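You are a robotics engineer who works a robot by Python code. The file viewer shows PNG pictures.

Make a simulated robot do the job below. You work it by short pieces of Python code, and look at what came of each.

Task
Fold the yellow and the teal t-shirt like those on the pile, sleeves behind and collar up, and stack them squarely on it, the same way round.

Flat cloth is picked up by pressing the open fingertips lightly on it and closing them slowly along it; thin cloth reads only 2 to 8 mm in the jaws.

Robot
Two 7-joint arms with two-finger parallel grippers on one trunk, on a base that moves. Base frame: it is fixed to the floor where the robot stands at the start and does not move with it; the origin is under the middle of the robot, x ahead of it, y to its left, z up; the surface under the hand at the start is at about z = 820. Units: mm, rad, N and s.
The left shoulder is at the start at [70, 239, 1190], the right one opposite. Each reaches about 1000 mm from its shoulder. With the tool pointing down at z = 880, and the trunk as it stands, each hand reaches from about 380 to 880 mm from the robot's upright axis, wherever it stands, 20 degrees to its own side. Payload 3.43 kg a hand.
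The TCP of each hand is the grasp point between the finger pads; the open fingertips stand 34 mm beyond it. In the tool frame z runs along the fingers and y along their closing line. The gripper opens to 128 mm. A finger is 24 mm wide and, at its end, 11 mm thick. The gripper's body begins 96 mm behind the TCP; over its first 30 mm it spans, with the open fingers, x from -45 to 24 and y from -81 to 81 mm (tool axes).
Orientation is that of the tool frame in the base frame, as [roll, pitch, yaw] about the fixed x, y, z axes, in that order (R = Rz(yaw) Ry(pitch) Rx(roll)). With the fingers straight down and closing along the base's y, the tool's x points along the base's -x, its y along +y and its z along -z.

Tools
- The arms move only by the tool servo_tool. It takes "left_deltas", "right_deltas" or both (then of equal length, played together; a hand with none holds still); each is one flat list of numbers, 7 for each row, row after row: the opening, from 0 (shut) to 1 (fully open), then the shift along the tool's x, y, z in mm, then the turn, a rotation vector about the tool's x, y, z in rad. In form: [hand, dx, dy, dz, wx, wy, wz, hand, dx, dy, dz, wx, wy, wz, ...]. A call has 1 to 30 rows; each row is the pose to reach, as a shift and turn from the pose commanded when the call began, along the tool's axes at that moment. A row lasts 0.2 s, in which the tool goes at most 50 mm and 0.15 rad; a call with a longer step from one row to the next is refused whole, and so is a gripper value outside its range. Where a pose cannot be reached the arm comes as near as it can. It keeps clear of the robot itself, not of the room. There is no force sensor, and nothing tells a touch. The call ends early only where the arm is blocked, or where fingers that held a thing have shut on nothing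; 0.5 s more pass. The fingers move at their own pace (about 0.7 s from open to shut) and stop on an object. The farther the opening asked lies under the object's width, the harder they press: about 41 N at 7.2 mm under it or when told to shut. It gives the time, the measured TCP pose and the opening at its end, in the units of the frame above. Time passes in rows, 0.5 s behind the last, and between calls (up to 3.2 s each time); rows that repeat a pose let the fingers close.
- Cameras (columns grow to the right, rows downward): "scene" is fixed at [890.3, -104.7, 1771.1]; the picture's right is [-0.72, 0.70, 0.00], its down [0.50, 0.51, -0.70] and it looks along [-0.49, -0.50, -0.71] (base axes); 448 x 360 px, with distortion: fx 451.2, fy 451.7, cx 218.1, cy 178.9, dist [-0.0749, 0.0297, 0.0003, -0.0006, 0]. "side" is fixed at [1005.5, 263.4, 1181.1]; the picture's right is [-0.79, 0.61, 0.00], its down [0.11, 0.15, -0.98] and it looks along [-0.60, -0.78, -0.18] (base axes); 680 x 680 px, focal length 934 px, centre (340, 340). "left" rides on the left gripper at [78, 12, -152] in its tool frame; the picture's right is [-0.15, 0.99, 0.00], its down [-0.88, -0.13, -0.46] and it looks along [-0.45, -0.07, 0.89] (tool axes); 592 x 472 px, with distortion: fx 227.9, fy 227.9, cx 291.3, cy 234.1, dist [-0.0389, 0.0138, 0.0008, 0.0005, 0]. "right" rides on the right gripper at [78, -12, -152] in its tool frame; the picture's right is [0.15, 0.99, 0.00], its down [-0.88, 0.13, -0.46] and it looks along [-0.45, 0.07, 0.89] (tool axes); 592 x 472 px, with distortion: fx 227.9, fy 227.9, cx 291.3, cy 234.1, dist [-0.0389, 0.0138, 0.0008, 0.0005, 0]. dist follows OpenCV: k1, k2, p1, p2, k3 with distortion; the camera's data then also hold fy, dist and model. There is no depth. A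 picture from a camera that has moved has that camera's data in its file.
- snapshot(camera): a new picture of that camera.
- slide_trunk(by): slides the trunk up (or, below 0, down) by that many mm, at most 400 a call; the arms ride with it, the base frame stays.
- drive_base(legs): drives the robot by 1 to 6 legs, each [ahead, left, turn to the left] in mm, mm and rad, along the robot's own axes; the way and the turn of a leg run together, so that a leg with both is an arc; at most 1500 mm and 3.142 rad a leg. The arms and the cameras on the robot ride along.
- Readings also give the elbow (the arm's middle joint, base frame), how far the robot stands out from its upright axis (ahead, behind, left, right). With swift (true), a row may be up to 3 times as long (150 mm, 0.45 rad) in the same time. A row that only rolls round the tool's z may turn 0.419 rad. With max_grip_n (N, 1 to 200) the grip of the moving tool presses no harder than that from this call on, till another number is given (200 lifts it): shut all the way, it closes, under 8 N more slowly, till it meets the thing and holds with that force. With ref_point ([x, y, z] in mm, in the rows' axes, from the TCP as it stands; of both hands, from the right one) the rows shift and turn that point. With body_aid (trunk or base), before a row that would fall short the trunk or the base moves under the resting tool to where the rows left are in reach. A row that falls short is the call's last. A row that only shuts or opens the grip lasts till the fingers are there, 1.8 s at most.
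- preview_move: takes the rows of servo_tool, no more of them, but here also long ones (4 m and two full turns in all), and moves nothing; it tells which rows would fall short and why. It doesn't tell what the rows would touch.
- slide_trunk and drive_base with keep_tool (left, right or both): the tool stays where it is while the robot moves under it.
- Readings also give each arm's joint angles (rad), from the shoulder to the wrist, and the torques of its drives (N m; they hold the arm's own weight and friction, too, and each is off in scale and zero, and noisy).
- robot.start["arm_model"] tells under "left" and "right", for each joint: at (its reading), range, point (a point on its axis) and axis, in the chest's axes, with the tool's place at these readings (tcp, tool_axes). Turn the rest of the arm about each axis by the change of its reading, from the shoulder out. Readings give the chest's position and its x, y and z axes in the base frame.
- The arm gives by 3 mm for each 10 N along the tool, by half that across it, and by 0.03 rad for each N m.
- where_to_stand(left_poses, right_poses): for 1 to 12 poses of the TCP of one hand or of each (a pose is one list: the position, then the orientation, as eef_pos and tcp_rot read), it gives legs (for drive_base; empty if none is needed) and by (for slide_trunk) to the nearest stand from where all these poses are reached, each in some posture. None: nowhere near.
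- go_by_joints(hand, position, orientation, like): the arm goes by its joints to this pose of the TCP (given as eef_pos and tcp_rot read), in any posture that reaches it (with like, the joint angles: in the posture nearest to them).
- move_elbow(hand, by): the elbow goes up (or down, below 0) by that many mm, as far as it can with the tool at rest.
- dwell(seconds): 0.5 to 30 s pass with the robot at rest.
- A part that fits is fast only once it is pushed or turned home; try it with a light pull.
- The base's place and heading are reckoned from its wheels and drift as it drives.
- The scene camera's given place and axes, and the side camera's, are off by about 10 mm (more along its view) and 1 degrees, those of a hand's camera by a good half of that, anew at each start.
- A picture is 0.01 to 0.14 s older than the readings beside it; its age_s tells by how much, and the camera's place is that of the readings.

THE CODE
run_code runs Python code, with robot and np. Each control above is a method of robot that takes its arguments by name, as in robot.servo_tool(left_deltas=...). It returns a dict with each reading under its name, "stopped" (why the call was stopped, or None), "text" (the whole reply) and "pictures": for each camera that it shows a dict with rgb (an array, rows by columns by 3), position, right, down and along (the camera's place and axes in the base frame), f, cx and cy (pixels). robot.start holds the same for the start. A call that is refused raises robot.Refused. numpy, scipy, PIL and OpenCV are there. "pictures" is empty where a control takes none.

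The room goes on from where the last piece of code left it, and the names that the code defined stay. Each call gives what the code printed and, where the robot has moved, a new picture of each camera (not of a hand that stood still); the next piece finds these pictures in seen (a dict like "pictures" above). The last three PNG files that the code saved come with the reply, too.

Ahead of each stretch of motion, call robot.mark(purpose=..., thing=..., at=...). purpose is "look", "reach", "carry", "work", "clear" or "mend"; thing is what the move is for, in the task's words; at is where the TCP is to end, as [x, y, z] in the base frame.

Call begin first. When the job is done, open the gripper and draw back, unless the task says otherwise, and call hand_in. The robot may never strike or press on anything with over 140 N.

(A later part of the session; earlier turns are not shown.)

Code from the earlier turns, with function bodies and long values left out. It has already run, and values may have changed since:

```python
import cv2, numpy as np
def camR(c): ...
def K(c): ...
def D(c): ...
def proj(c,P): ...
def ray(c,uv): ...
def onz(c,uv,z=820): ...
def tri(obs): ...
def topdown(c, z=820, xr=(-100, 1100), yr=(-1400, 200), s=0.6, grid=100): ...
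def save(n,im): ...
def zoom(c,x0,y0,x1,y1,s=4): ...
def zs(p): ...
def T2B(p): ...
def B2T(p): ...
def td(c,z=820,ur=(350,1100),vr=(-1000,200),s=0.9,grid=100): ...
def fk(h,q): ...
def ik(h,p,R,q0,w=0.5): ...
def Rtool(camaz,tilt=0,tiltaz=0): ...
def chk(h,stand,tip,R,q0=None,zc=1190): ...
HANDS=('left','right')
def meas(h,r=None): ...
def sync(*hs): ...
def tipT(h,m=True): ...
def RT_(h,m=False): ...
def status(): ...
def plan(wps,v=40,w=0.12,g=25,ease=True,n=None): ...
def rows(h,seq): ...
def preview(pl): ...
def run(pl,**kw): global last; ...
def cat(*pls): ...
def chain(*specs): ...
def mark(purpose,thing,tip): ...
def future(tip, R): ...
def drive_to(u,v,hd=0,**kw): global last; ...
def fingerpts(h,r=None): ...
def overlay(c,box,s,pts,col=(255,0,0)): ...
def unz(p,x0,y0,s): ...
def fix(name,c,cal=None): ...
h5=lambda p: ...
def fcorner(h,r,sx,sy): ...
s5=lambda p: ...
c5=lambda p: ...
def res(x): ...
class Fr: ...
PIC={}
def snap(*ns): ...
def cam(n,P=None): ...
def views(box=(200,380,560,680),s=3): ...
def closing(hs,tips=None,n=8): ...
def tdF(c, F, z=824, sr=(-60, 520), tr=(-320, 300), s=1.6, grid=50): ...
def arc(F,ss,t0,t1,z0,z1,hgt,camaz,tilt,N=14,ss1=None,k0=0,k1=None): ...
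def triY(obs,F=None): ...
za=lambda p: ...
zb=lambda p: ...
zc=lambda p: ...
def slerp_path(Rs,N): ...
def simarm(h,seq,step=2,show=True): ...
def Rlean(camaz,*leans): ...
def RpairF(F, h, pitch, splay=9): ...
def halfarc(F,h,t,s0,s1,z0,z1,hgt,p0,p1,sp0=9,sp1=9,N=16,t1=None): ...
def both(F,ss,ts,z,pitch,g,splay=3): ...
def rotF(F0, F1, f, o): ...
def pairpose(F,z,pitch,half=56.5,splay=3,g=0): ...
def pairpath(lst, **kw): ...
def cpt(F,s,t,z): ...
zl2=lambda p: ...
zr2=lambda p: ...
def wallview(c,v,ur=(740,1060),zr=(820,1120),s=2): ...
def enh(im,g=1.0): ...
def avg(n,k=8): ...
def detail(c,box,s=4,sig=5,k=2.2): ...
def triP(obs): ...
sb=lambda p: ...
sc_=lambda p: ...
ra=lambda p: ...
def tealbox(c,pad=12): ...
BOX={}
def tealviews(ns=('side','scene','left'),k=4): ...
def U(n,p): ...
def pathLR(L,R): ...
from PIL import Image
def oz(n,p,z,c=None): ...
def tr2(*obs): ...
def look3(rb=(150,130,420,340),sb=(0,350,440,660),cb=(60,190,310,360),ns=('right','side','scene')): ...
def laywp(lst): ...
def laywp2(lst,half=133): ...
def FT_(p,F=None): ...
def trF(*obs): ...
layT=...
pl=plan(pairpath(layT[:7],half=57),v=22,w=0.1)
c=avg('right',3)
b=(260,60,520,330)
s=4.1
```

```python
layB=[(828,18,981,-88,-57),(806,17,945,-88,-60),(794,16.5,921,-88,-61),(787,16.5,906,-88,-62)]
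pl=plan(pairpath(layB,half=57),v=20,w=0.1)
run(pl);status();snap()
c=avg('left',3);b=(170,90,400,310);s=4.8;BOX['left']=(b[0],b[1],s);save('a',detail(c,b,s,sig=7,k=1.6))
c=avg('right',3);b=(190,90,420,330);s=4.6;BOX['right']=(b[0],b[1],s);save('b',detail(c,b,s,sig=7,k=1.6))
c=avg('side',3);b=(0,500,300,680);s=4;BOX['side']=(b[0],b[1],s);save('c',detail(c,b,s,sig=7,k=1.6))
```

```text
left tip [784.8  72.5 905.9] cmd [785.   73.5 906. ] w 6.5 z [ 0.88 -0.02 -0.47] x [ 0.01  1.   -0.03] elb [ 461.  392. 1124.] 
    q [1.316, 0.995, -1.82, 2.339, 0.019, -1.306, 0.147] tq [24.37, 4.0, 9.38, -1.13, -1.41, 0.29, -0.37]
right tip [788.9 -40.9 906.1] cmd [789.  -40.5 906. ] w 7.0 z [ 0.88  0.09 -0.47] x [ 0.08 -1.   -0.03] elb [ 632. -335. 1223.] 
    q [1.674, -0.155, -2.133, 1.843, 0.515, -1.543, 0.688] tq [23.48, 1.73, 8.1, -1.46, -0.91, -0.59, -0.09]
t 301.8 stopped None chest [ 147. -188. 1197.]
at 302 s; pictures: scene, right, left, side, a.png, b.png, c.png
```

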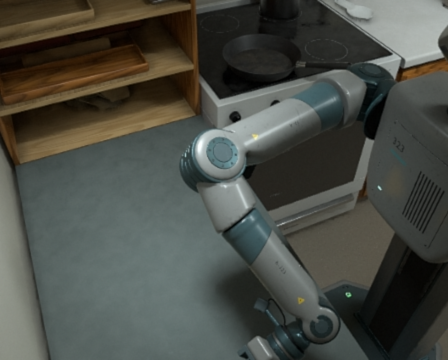

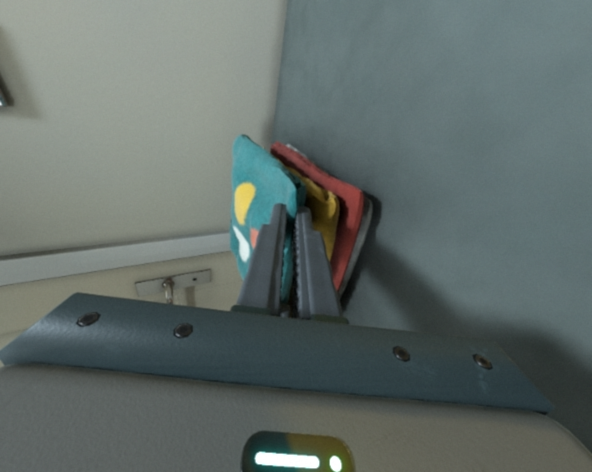

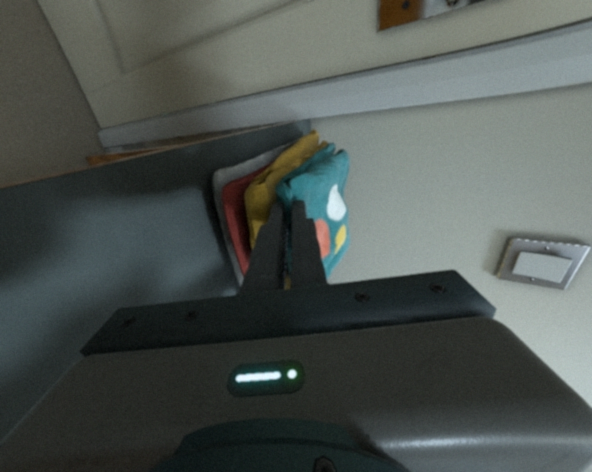

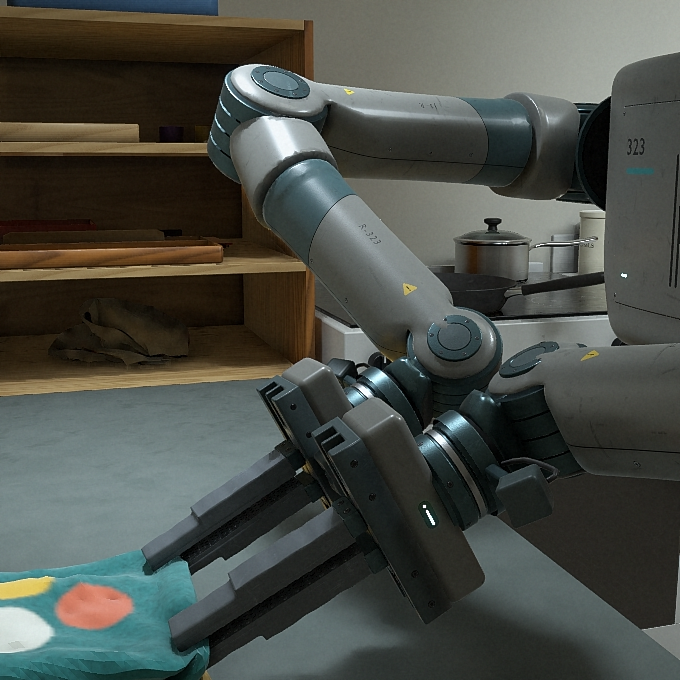

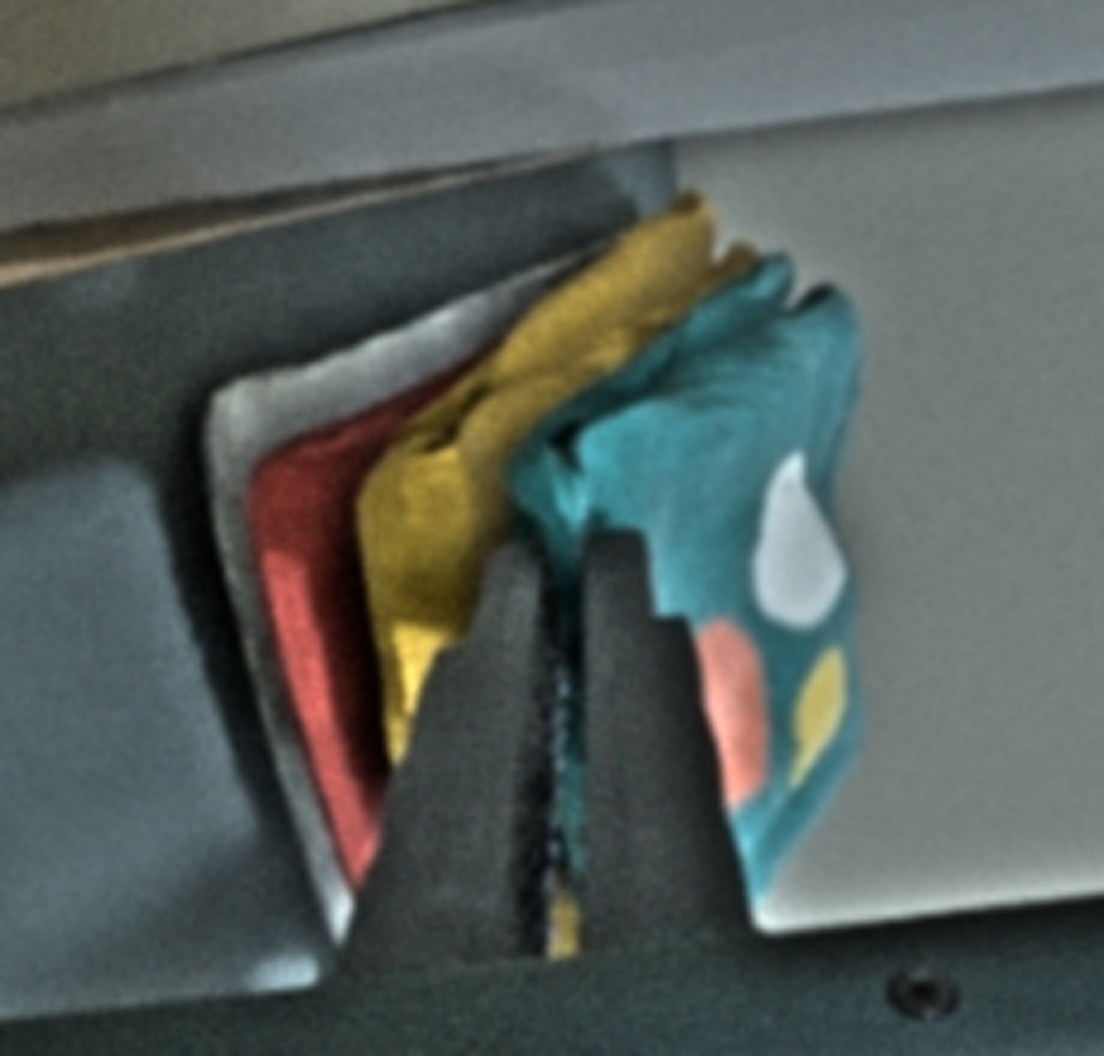

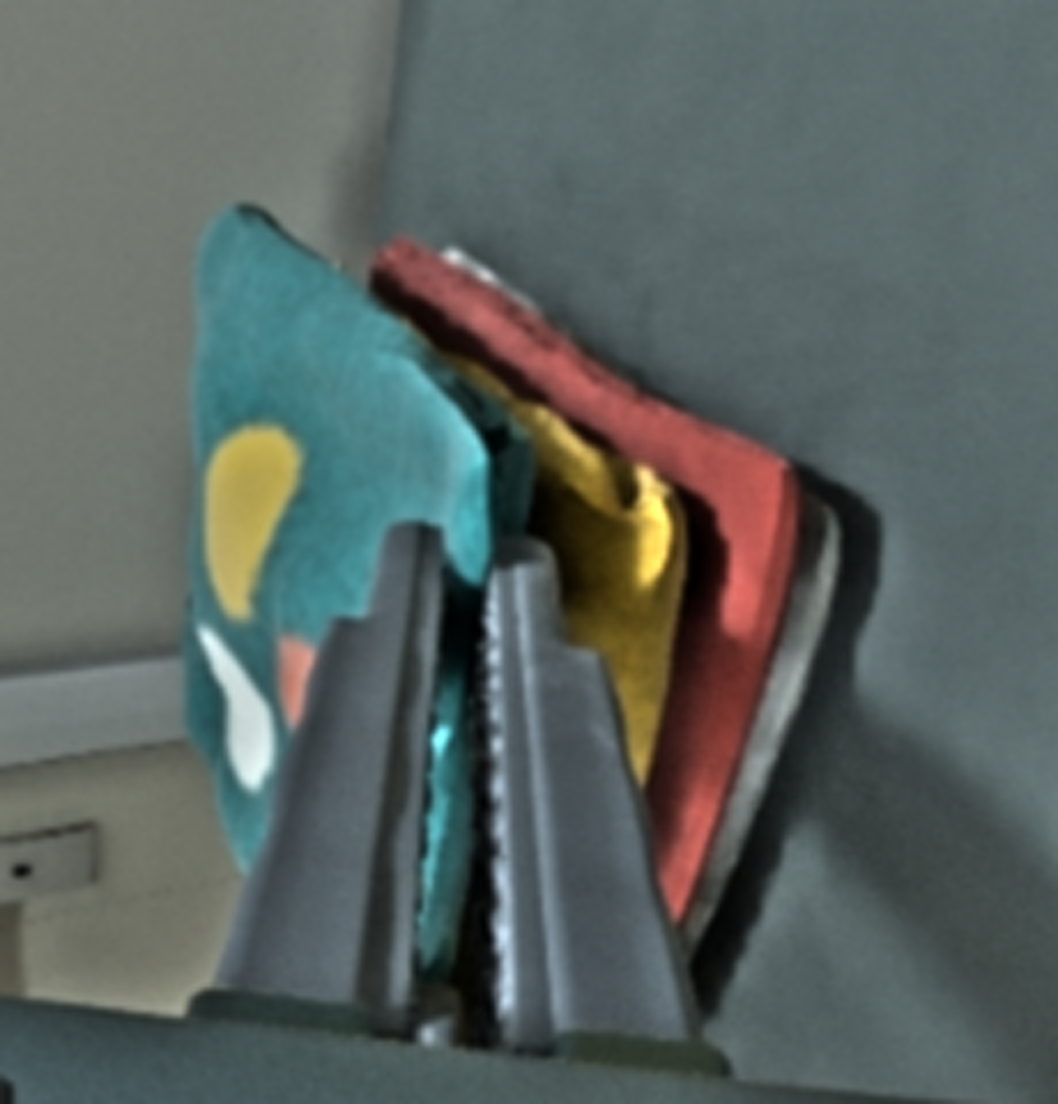

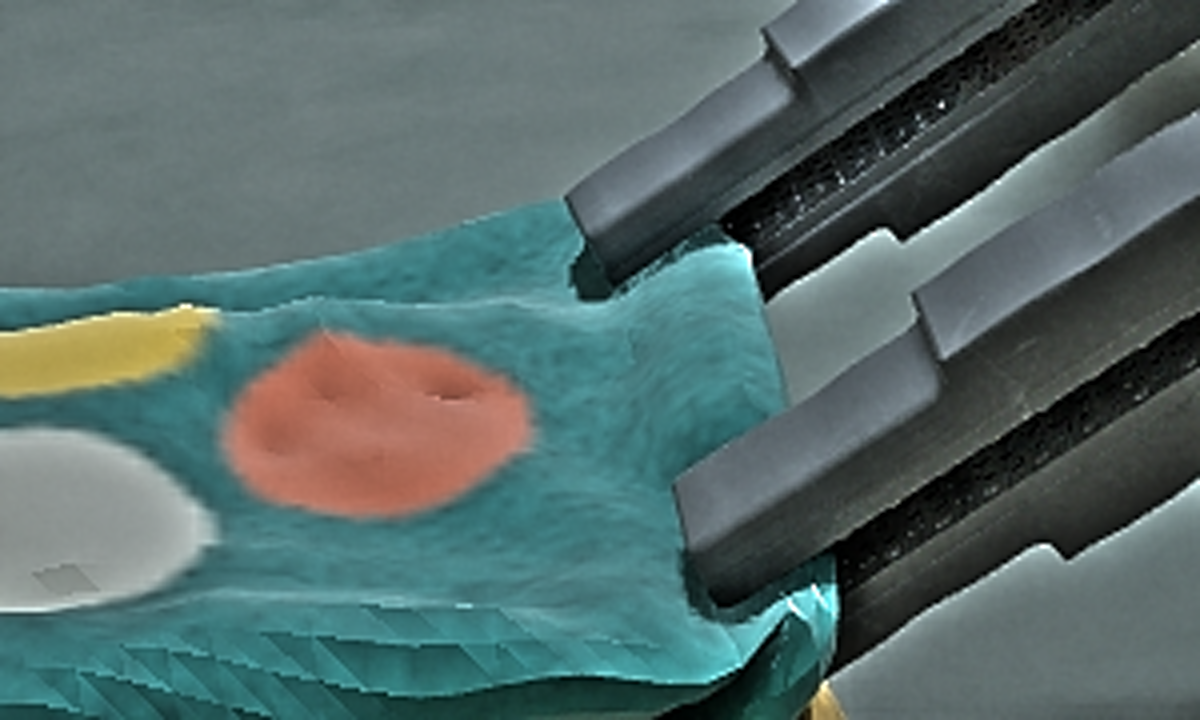

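```python
op=(pairpath([(786,16.5,907,-88,-62)],half=57,g=24),dict(n=2,ease=False))
out1=(pairpath([(764,15.7,913,-88,-62),(742,15,920,-88,-60)],half=57,g=24),dict(v=14,ease=False))
o2=pairpath([(715,14,965,-88,-48)],half=60,g=30);o3=pairpath([(730,14,1040,-88,-25)],half=72,g=45)
out2=({h:o2[h]+o3[h] for h in HANDS},dict(v=35,w=0.12))
pl=chain(op,out1,out2);preview(pl)
mark('clear','folded teal t-shirt',(730,14,1040))
run(pl);status();snap()
c=avg('left',6);b=(200,110,440,330);s=4.8;BOX['left']=(b[0],b[1],s);save('a',detail(c,b,s,sig=7,k=1.4))
c=avg('right',6);b=(150,110,390,330);s=4.8;BOX['right']=(b[0],b[1],s);save('b',detail(c,b,s,sig=7,k=1.4))
c=avg('side',4);b=(0,500,300,680);s=4;BOX['side']=(b[0],b[1],s);save('c',detail(c,b,s,sig=7,k=1.4))
```

```text
13 rows; left hand would fall short: row 8 (row 8: joint 4 at its end (1 is at the shoulder); short by 15.0 mm and 0.052 rad; another posture of the arm reaches the last pose; with body_aid the robot looks for a place from which the rows are in reach)
left tip [728.3  73.  942. ] cmd [ 727.5   86.  1040. ] w 29.5 z [ 0.81 -0.02 -0.59] x [ 0.    1.   -0.03] elb [ 447.  406. 1155.] 
    q [1.417, 1.052, -1.763, 2.515, 0.304, -1.408, 0.075] tq [20.86, 1.65, 8.31, 0.08, -1.37, 0.26, -0.36]
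right tip [724.1 -45.3 953.1] cmd [ 732.5  -58.  1040. ] w 28.2 z [ 0.78  0.08 -0.62] x [ 0.08 -1.   -0.03] elb [ 631. -353. 1265.] 
    q [1.759, -0.106, -1.946, 2.007, 0.775, -1.585, 0.628] tq [21.93, 0.65, 8.15, -1.04, -0.93, -0.63, -0.03]
t 304.7 stopped None chest [ 147. -188. 1198.]
at 305 s; pictures: scene, right, left, side, a.png, b.png, c.png
```

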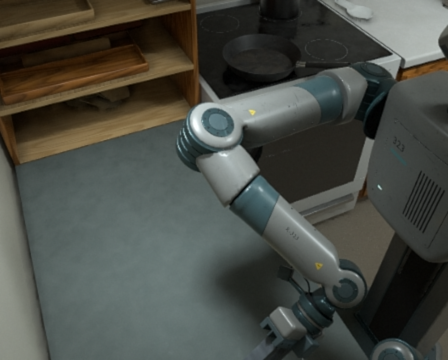

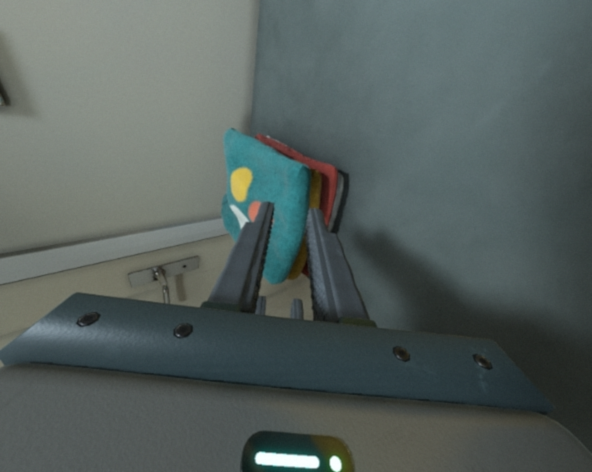

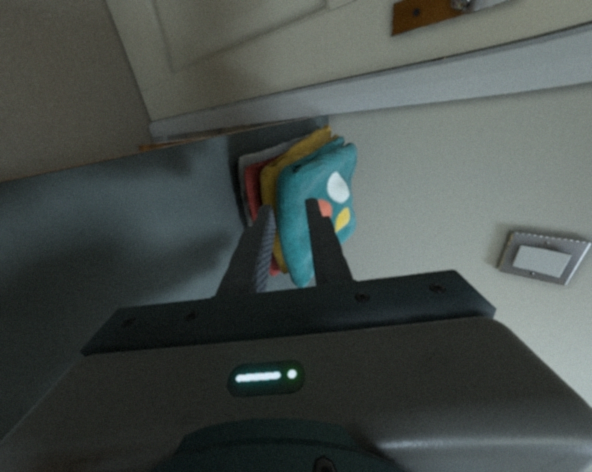

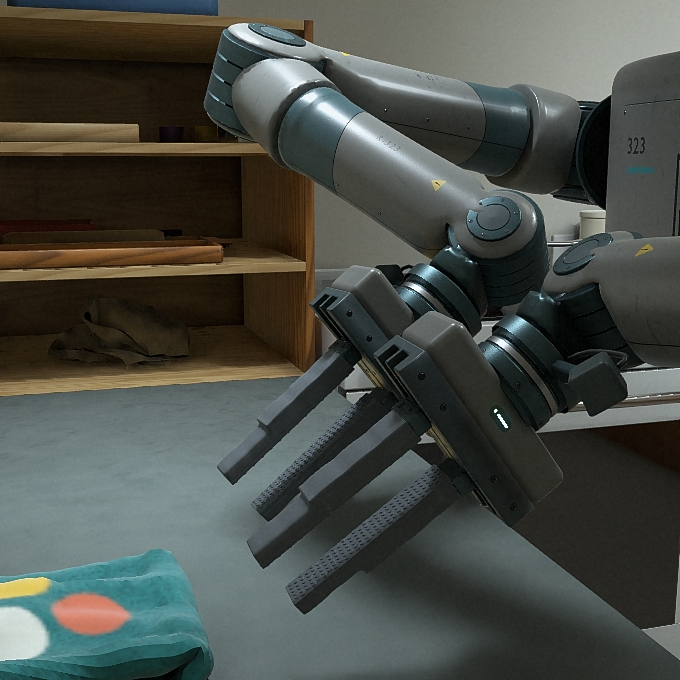

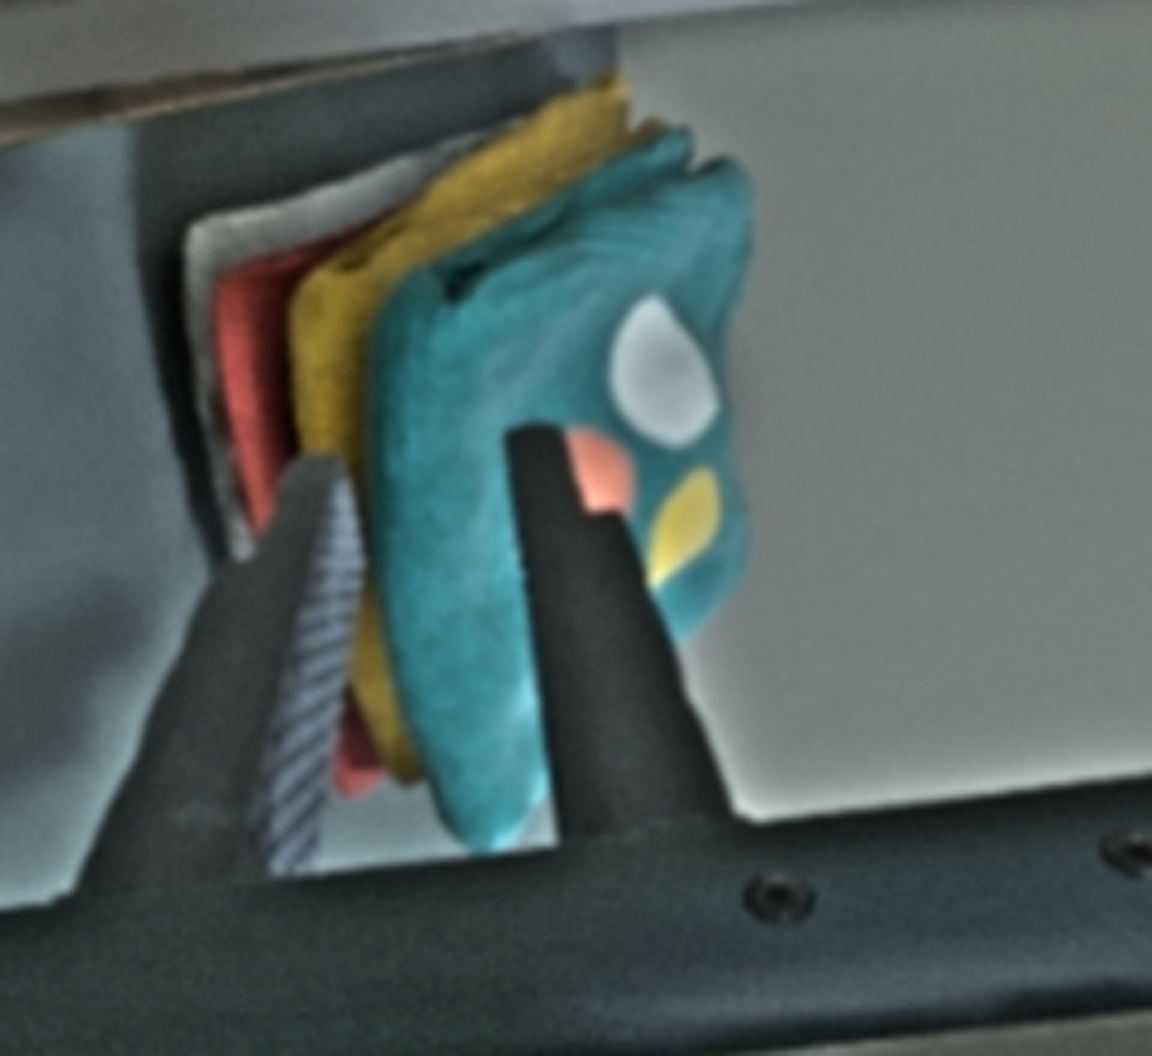

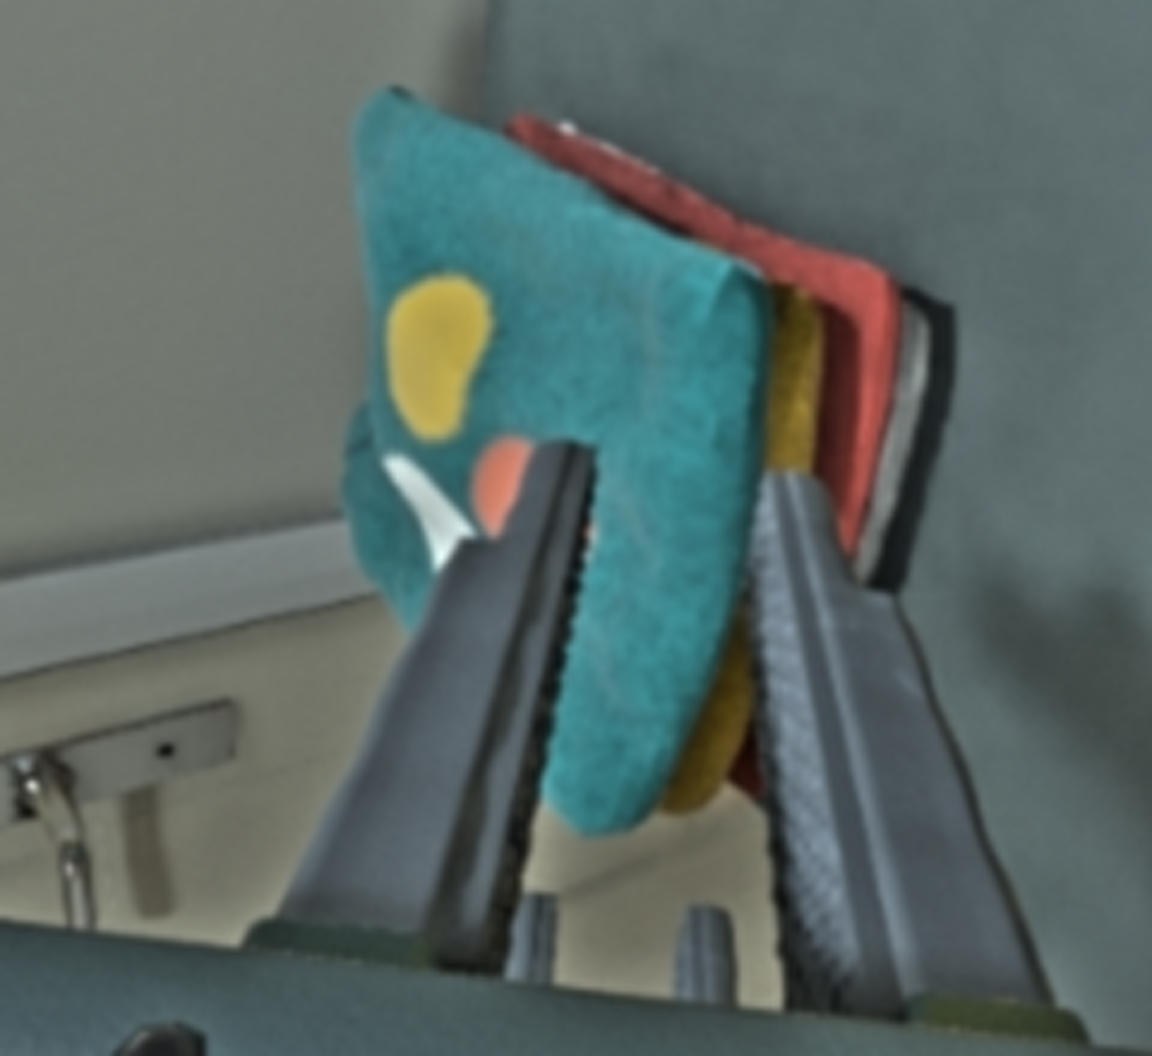

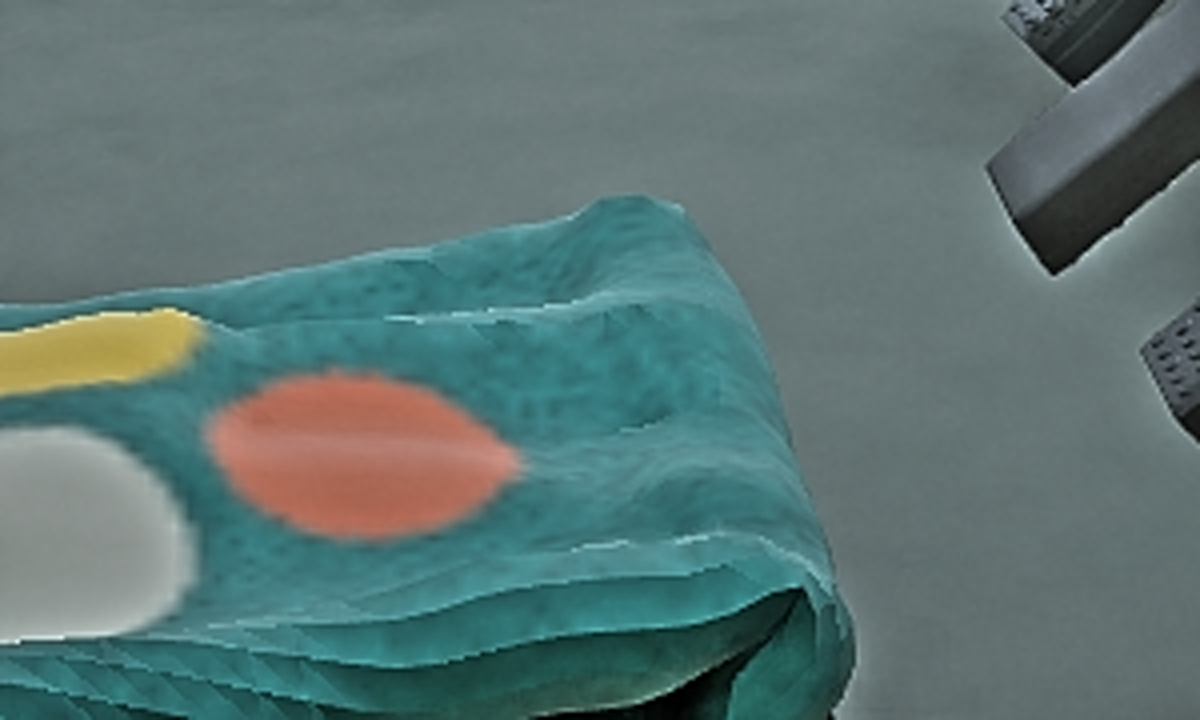

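```python
sync()
o2=pairpath([(745,15,1005,-88,-38)],half=68,g=45);o3=pairpath([(775,16,1085,-88,-20)],half=82,g=70)
pl=plan({h:o2[h]+o3[h] for h in HANDS},v=35,w=0.12)
r=robot.preview_move(**{h+'_deltas':rows(h,s) for h,s in pl.items()});print(r['text'])
if 'every row is in reach' in r['text']:
    mark('clear','folded teal t-shirt',(775,16,1085))
    run(pl);status();snap()
    for n,f in (('left','a'),('right','b')):
        save(f,td(avg(n,6),905,(720,1040),(-120,170),3.4,50))
```

```text
every row is in reach
left tip [ 772.1   96.7 1083.3] cmd [ 772.1   98.  1085. ] w 69.5 z [ 0.35 -0.04 -0.94] x [-0.01  1.   -0.05] elb [ 477.  376. 1280.] 
    q [1.885, 0.937, -1.581, 1.96, 1.552, -1.501, -0.52] tq [27.39, -2.69, 10.84, -3.66, -0.65, 0.52, -0.37]
right tip [ 778.6  -66.3 1084.3] cmd [ 777.9  -66.  1085. ] w 70.0 z [ 0.34  0.06 -0.94] x [ 0.05 -1.   -0.05] elb [ 620. -418. 1332.] 
    q [1.899, 0.051, -1.604, 1.532, 1.559, -1.473, -0.117] tq [25.89, 2.56, 10.03, -2.58, -0.46, 0.02, -0.07]
t 307.5 stopped None chest [ 148. -188. 1194.]
at 308 s; pictures: scene, right, left, side, a.png, b.png
```

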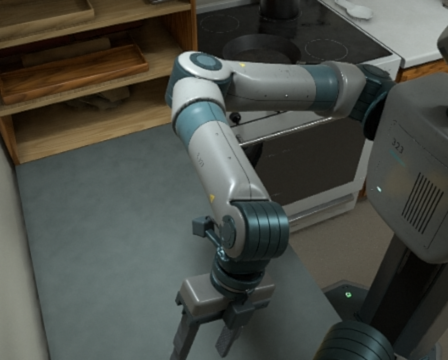

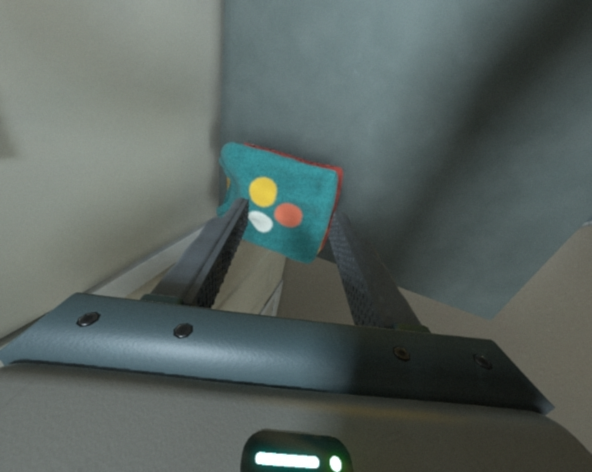

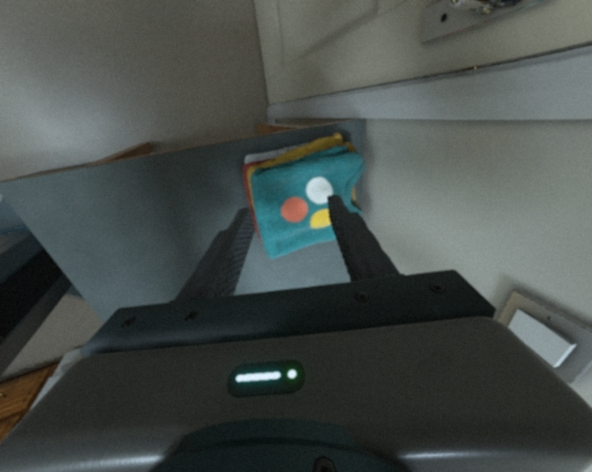

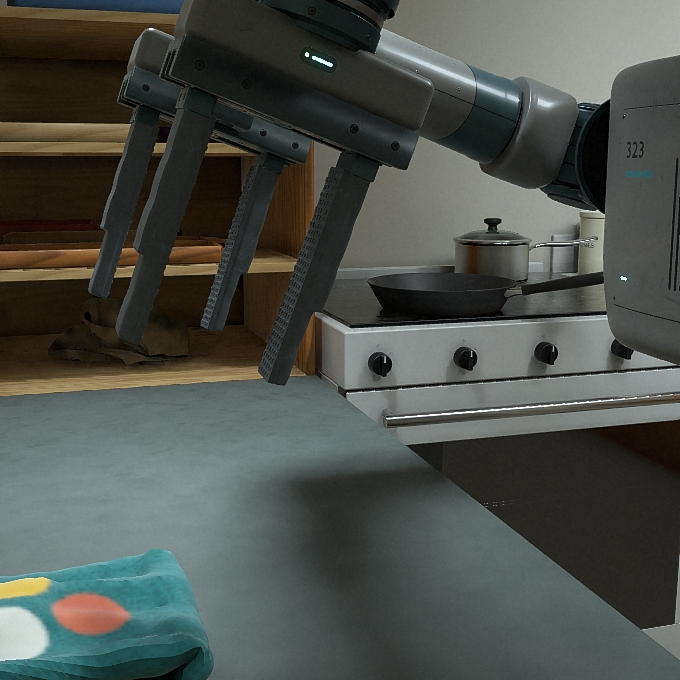

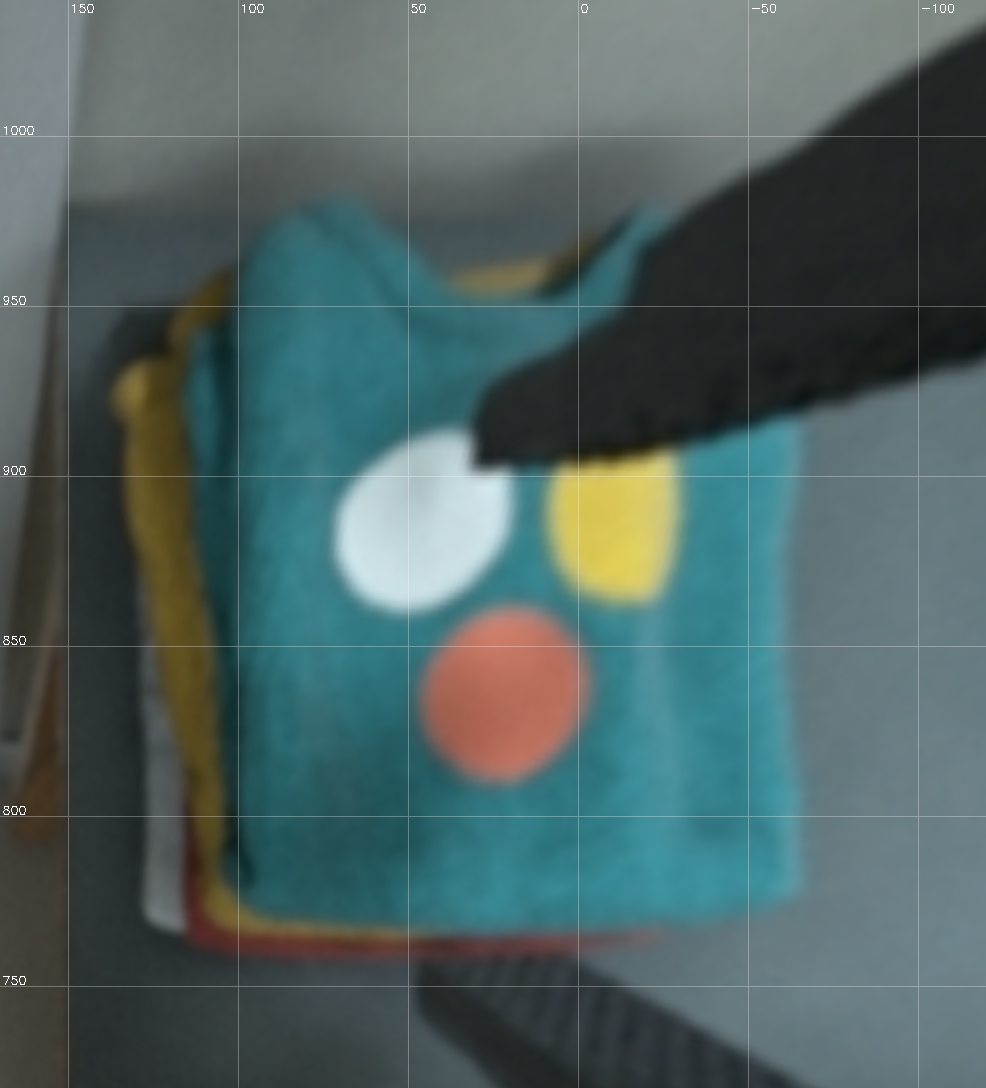

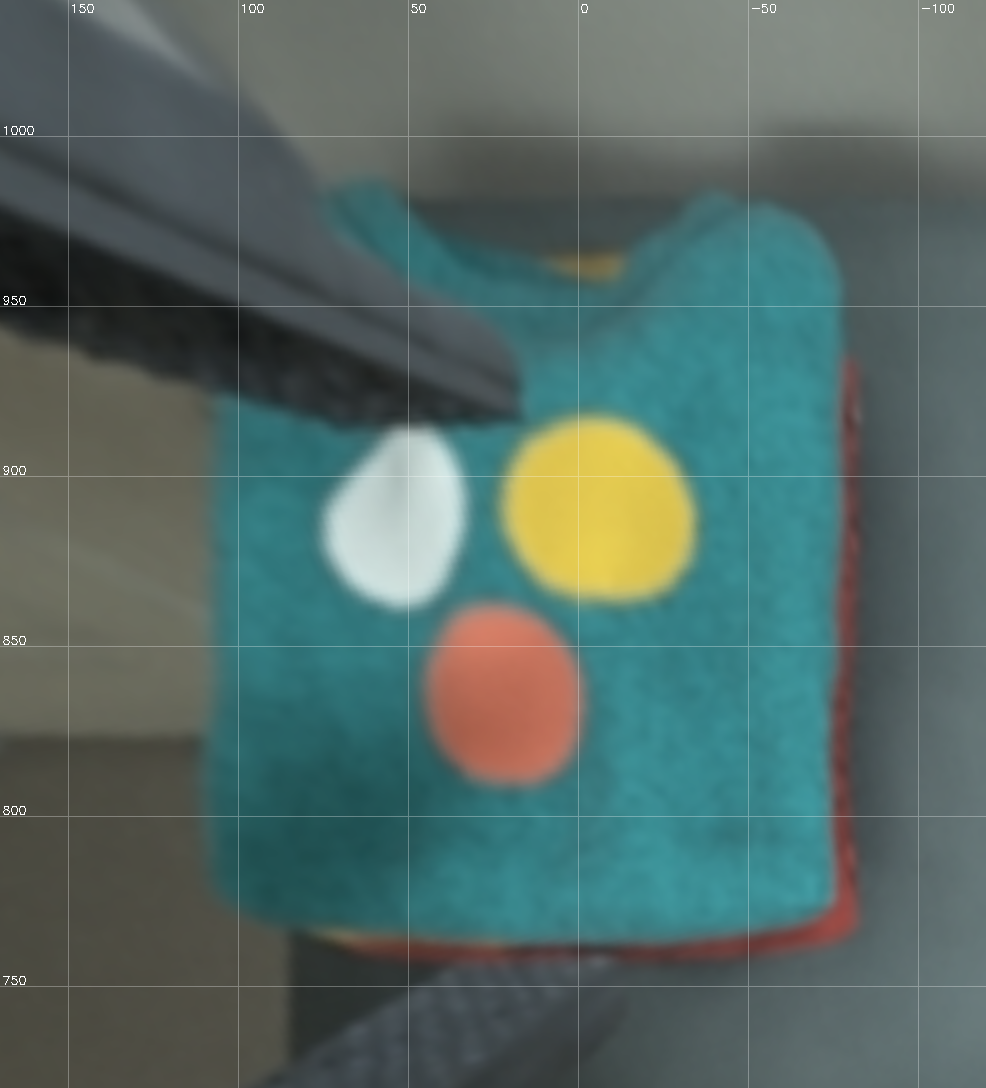

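```python
c=avg('left',10);b=(230,120,380,270);s=7;BOX['left']=(b[0],b[1],s);save('a',detail(c,b,s,sig=6,k=1.8))
c=avg('right',10);b=(205,125,355,275);s=7;BOX['right']=(b[0],b[1],s);save('b',detail(c,b,s,sig=6,k=1.8))
def cen(n,lo,hi):
    c=avg(n,4);im=np.asarray(c['rgb']).astype(np.uint8);hsv=cv2.cvtColor(im,cv2.COLOR_RGB2HSV)
    m=cv2.inRange(hsv,np.array(lo),np.array(hi));k,lab,st_,ce=cv2.connectedComponentsWithStats(m)
    return [(ce[i].round(1),st_[i,4]) for i in range(1,k) if st_[i,4]>150]
print(cen('left',(0,90,110),(12,200,255)),cen('right',(0,90,110),(12,200,255)),cen('side',(0,90,110),(12,200,255)))
```

```text
[(array([294. , 209.2]), np.int32(424))] [(array([288. , 214.6]), np.int32(440))] [(array([ 89.3, 613.6]), np.int32(2072))]
at 308 s; pictures: a.png, b.png
```

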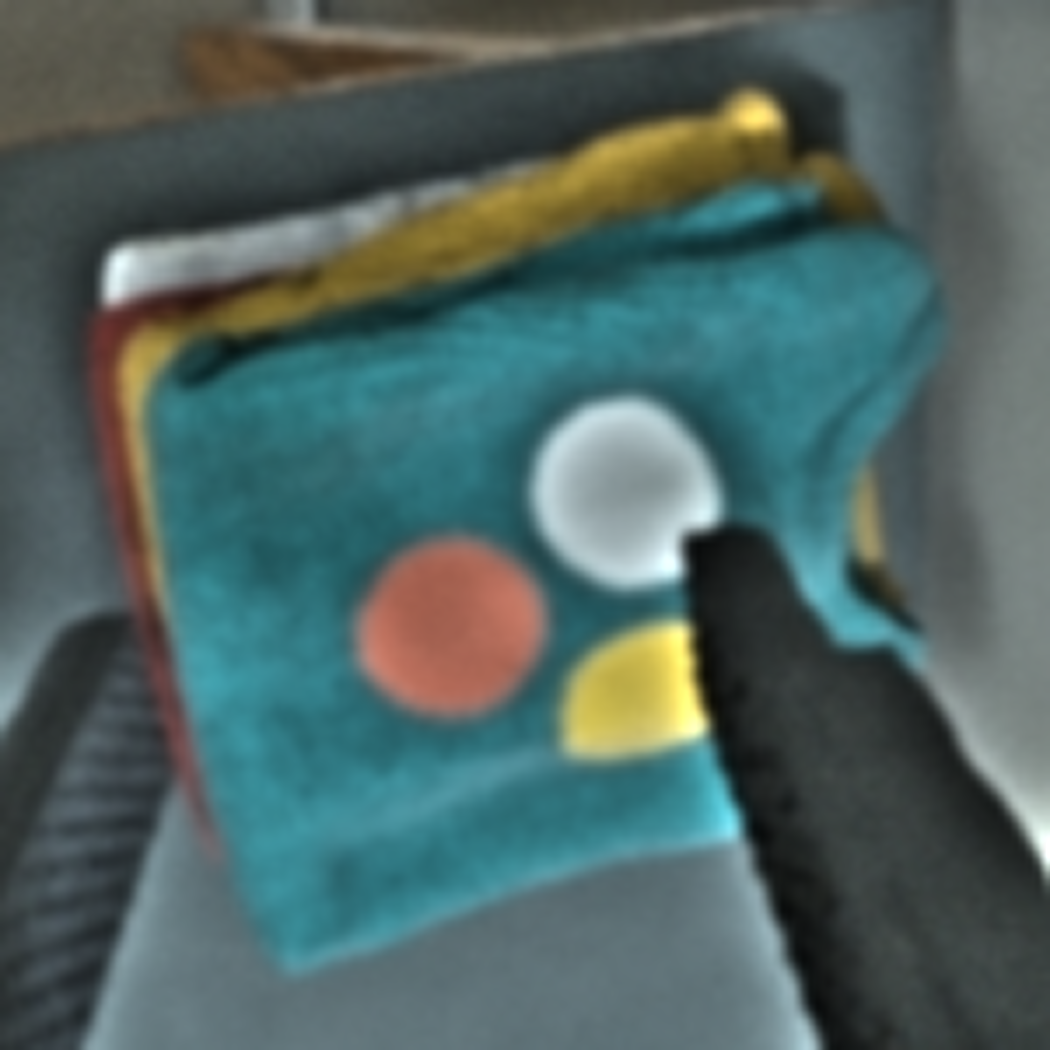

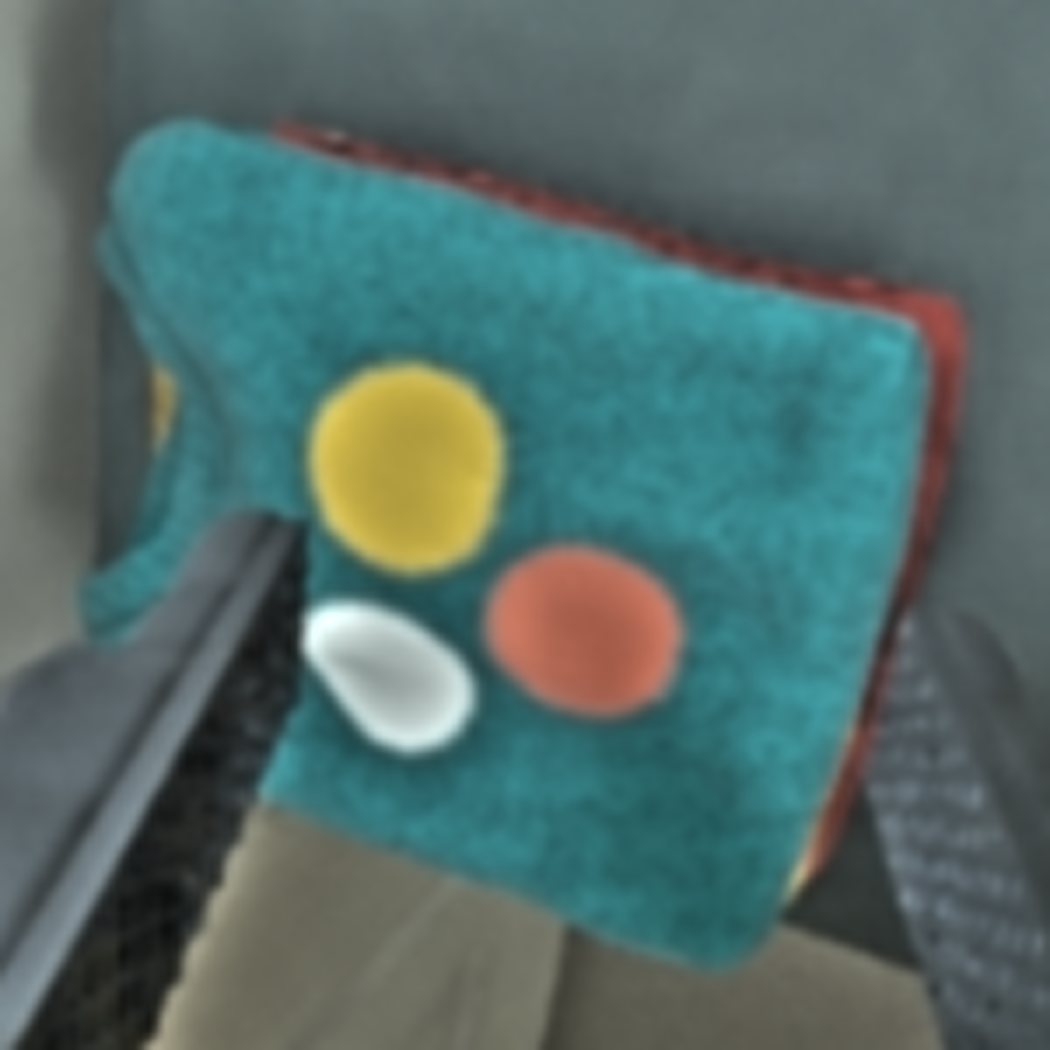

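```python
p,e=tri([(cam('left'),(294,209.2)),(cam('right'),(288,214.6)),(cam('side'),(89.3,613.6))]);print('red dot',B2T(p).round(),np.round(e,1))
for nm,obs in [('near right',[('left',(290,968)),('right',(918,325))]),('near left',[('left',(165,385)),('right',(720,965))]),('left tip',[('left',(942,320)),('right',(90,610))]),('right tip',[('left',(918,650)),('right',(102,240))]),('neck mid',[('left',(850,555)),('right',(172,440))]),('white top',[('left',(718,505)),('right',(308,625))]),('white low',[('left',(535,480)),('right',(470,705))])]:
    print(nm,tr2(*obs))
print('right shoulder',oz('right',(185,120),908).round(),' left shoulder',oz('left',(880,230),905).round())
print('red far right',oz('right',(280,125),847).round(),'red near right',oz('right',(960,300),847).round(),'red near left',oz('left',(95,320),847).round(),'grey near left',oz('left',(110,250),835).round())
print('yellow hem corner',[oz('left',(750,95),z).round() for z in (860,875)])
```

```text
red dot [834.  19. 909.] [1.  1.2 1.5]
near right (array([776., -72., 899.]), array([1.6, 1.6]))
near left (array([776.,  97., 913.]), array([2.1, 2.1]))
left tip (array([986.,  68., 898.]), array([0.9, 0.9]))
right tip (array([991., -36., 887.]), array([0.5, 0.5]))
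neck mid (array([958.,   7., 900.]), array([0.6, 0.6]))
white top (array([906.,  39., 916.]), array([1.1, 1.1]))
white low (array([862.,  52., 904.]), array([0.4, 0.4]))
right shoulder [955. -76. 908.]  left shoulder [963.  97. 905.]
red far right [964. -68. 847.] red near right [773. -69. 847.] red near left [770. 101. 847.] grey near left [779. 115. 835.]
yellow hem corner [array([952., 128., 860.]), array([943., 130., 875.])]
at 308 s; pictures: none, as the robot has not moved
```

```python
pl=plan(pairpath([(700,14,1110,-88,-12)],half=88,g=128),v=30,w=0.1,g=20)
r=robot.preview_move(**{h+'_deltas':rows(h,s) for h,s in pl.items()});print(r['text'])
if 'every row is in reach' in r['text']:
    mark('clear','folded teal t-shirt',(700,14,1110))
    run(pl);status()
snap()
s0=robot.start['pictures']
save('a',np.hstack([s0['side']['rgb'],PIC['side']['rgb']]))
save('b',np.array(Image.fromarray(np.hstack([s0['scene']['rgb'],PIC['scene']['rgb']])).resize((1344,540),Image.LANCZOS)))
save('c',np.hstack([td(avg(n,6),900,(720,1040),(-120,170),2.1,50) for n in ('left','right')]))
```

```text
every row is in reach
left tip [ 696.9  101.3 1108.8] cmd [ 696.9  101.9 1110. ] w 128.0 z [ 0.22 -0.05 -0.98] x [-0.02  1.   -0.05] elb [ 454.  389. 1298.] 
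    q [1.974, 0.984, -1.569, 2.04, 1.754, -1.621, -0.476] tq [27.84, -1.62, 9.69, -3.85, -0.35, 0.24, -0.43]
right tip [ 704.1  -74.2 1109.6] cmd [ 703.1  -73.9 1110. ] w 128.0 z [ 0.21  0.06 -0.98] x [ 0.04 -1.   -0.05] elb [ 614. -428. 1348.] 
    q [1.934, 0.073, -1.525, 1.634, 1.721, -1.559, -0.035] tq [24.87, 1.31, 9.42, -3.13, -0.18, -0.04, -0.05]
t 308.8 stopped None chest [ 147. -188. 1194.]
at 309 s; pictures: scene, right, left, side, a.png, b.png, c.png
```

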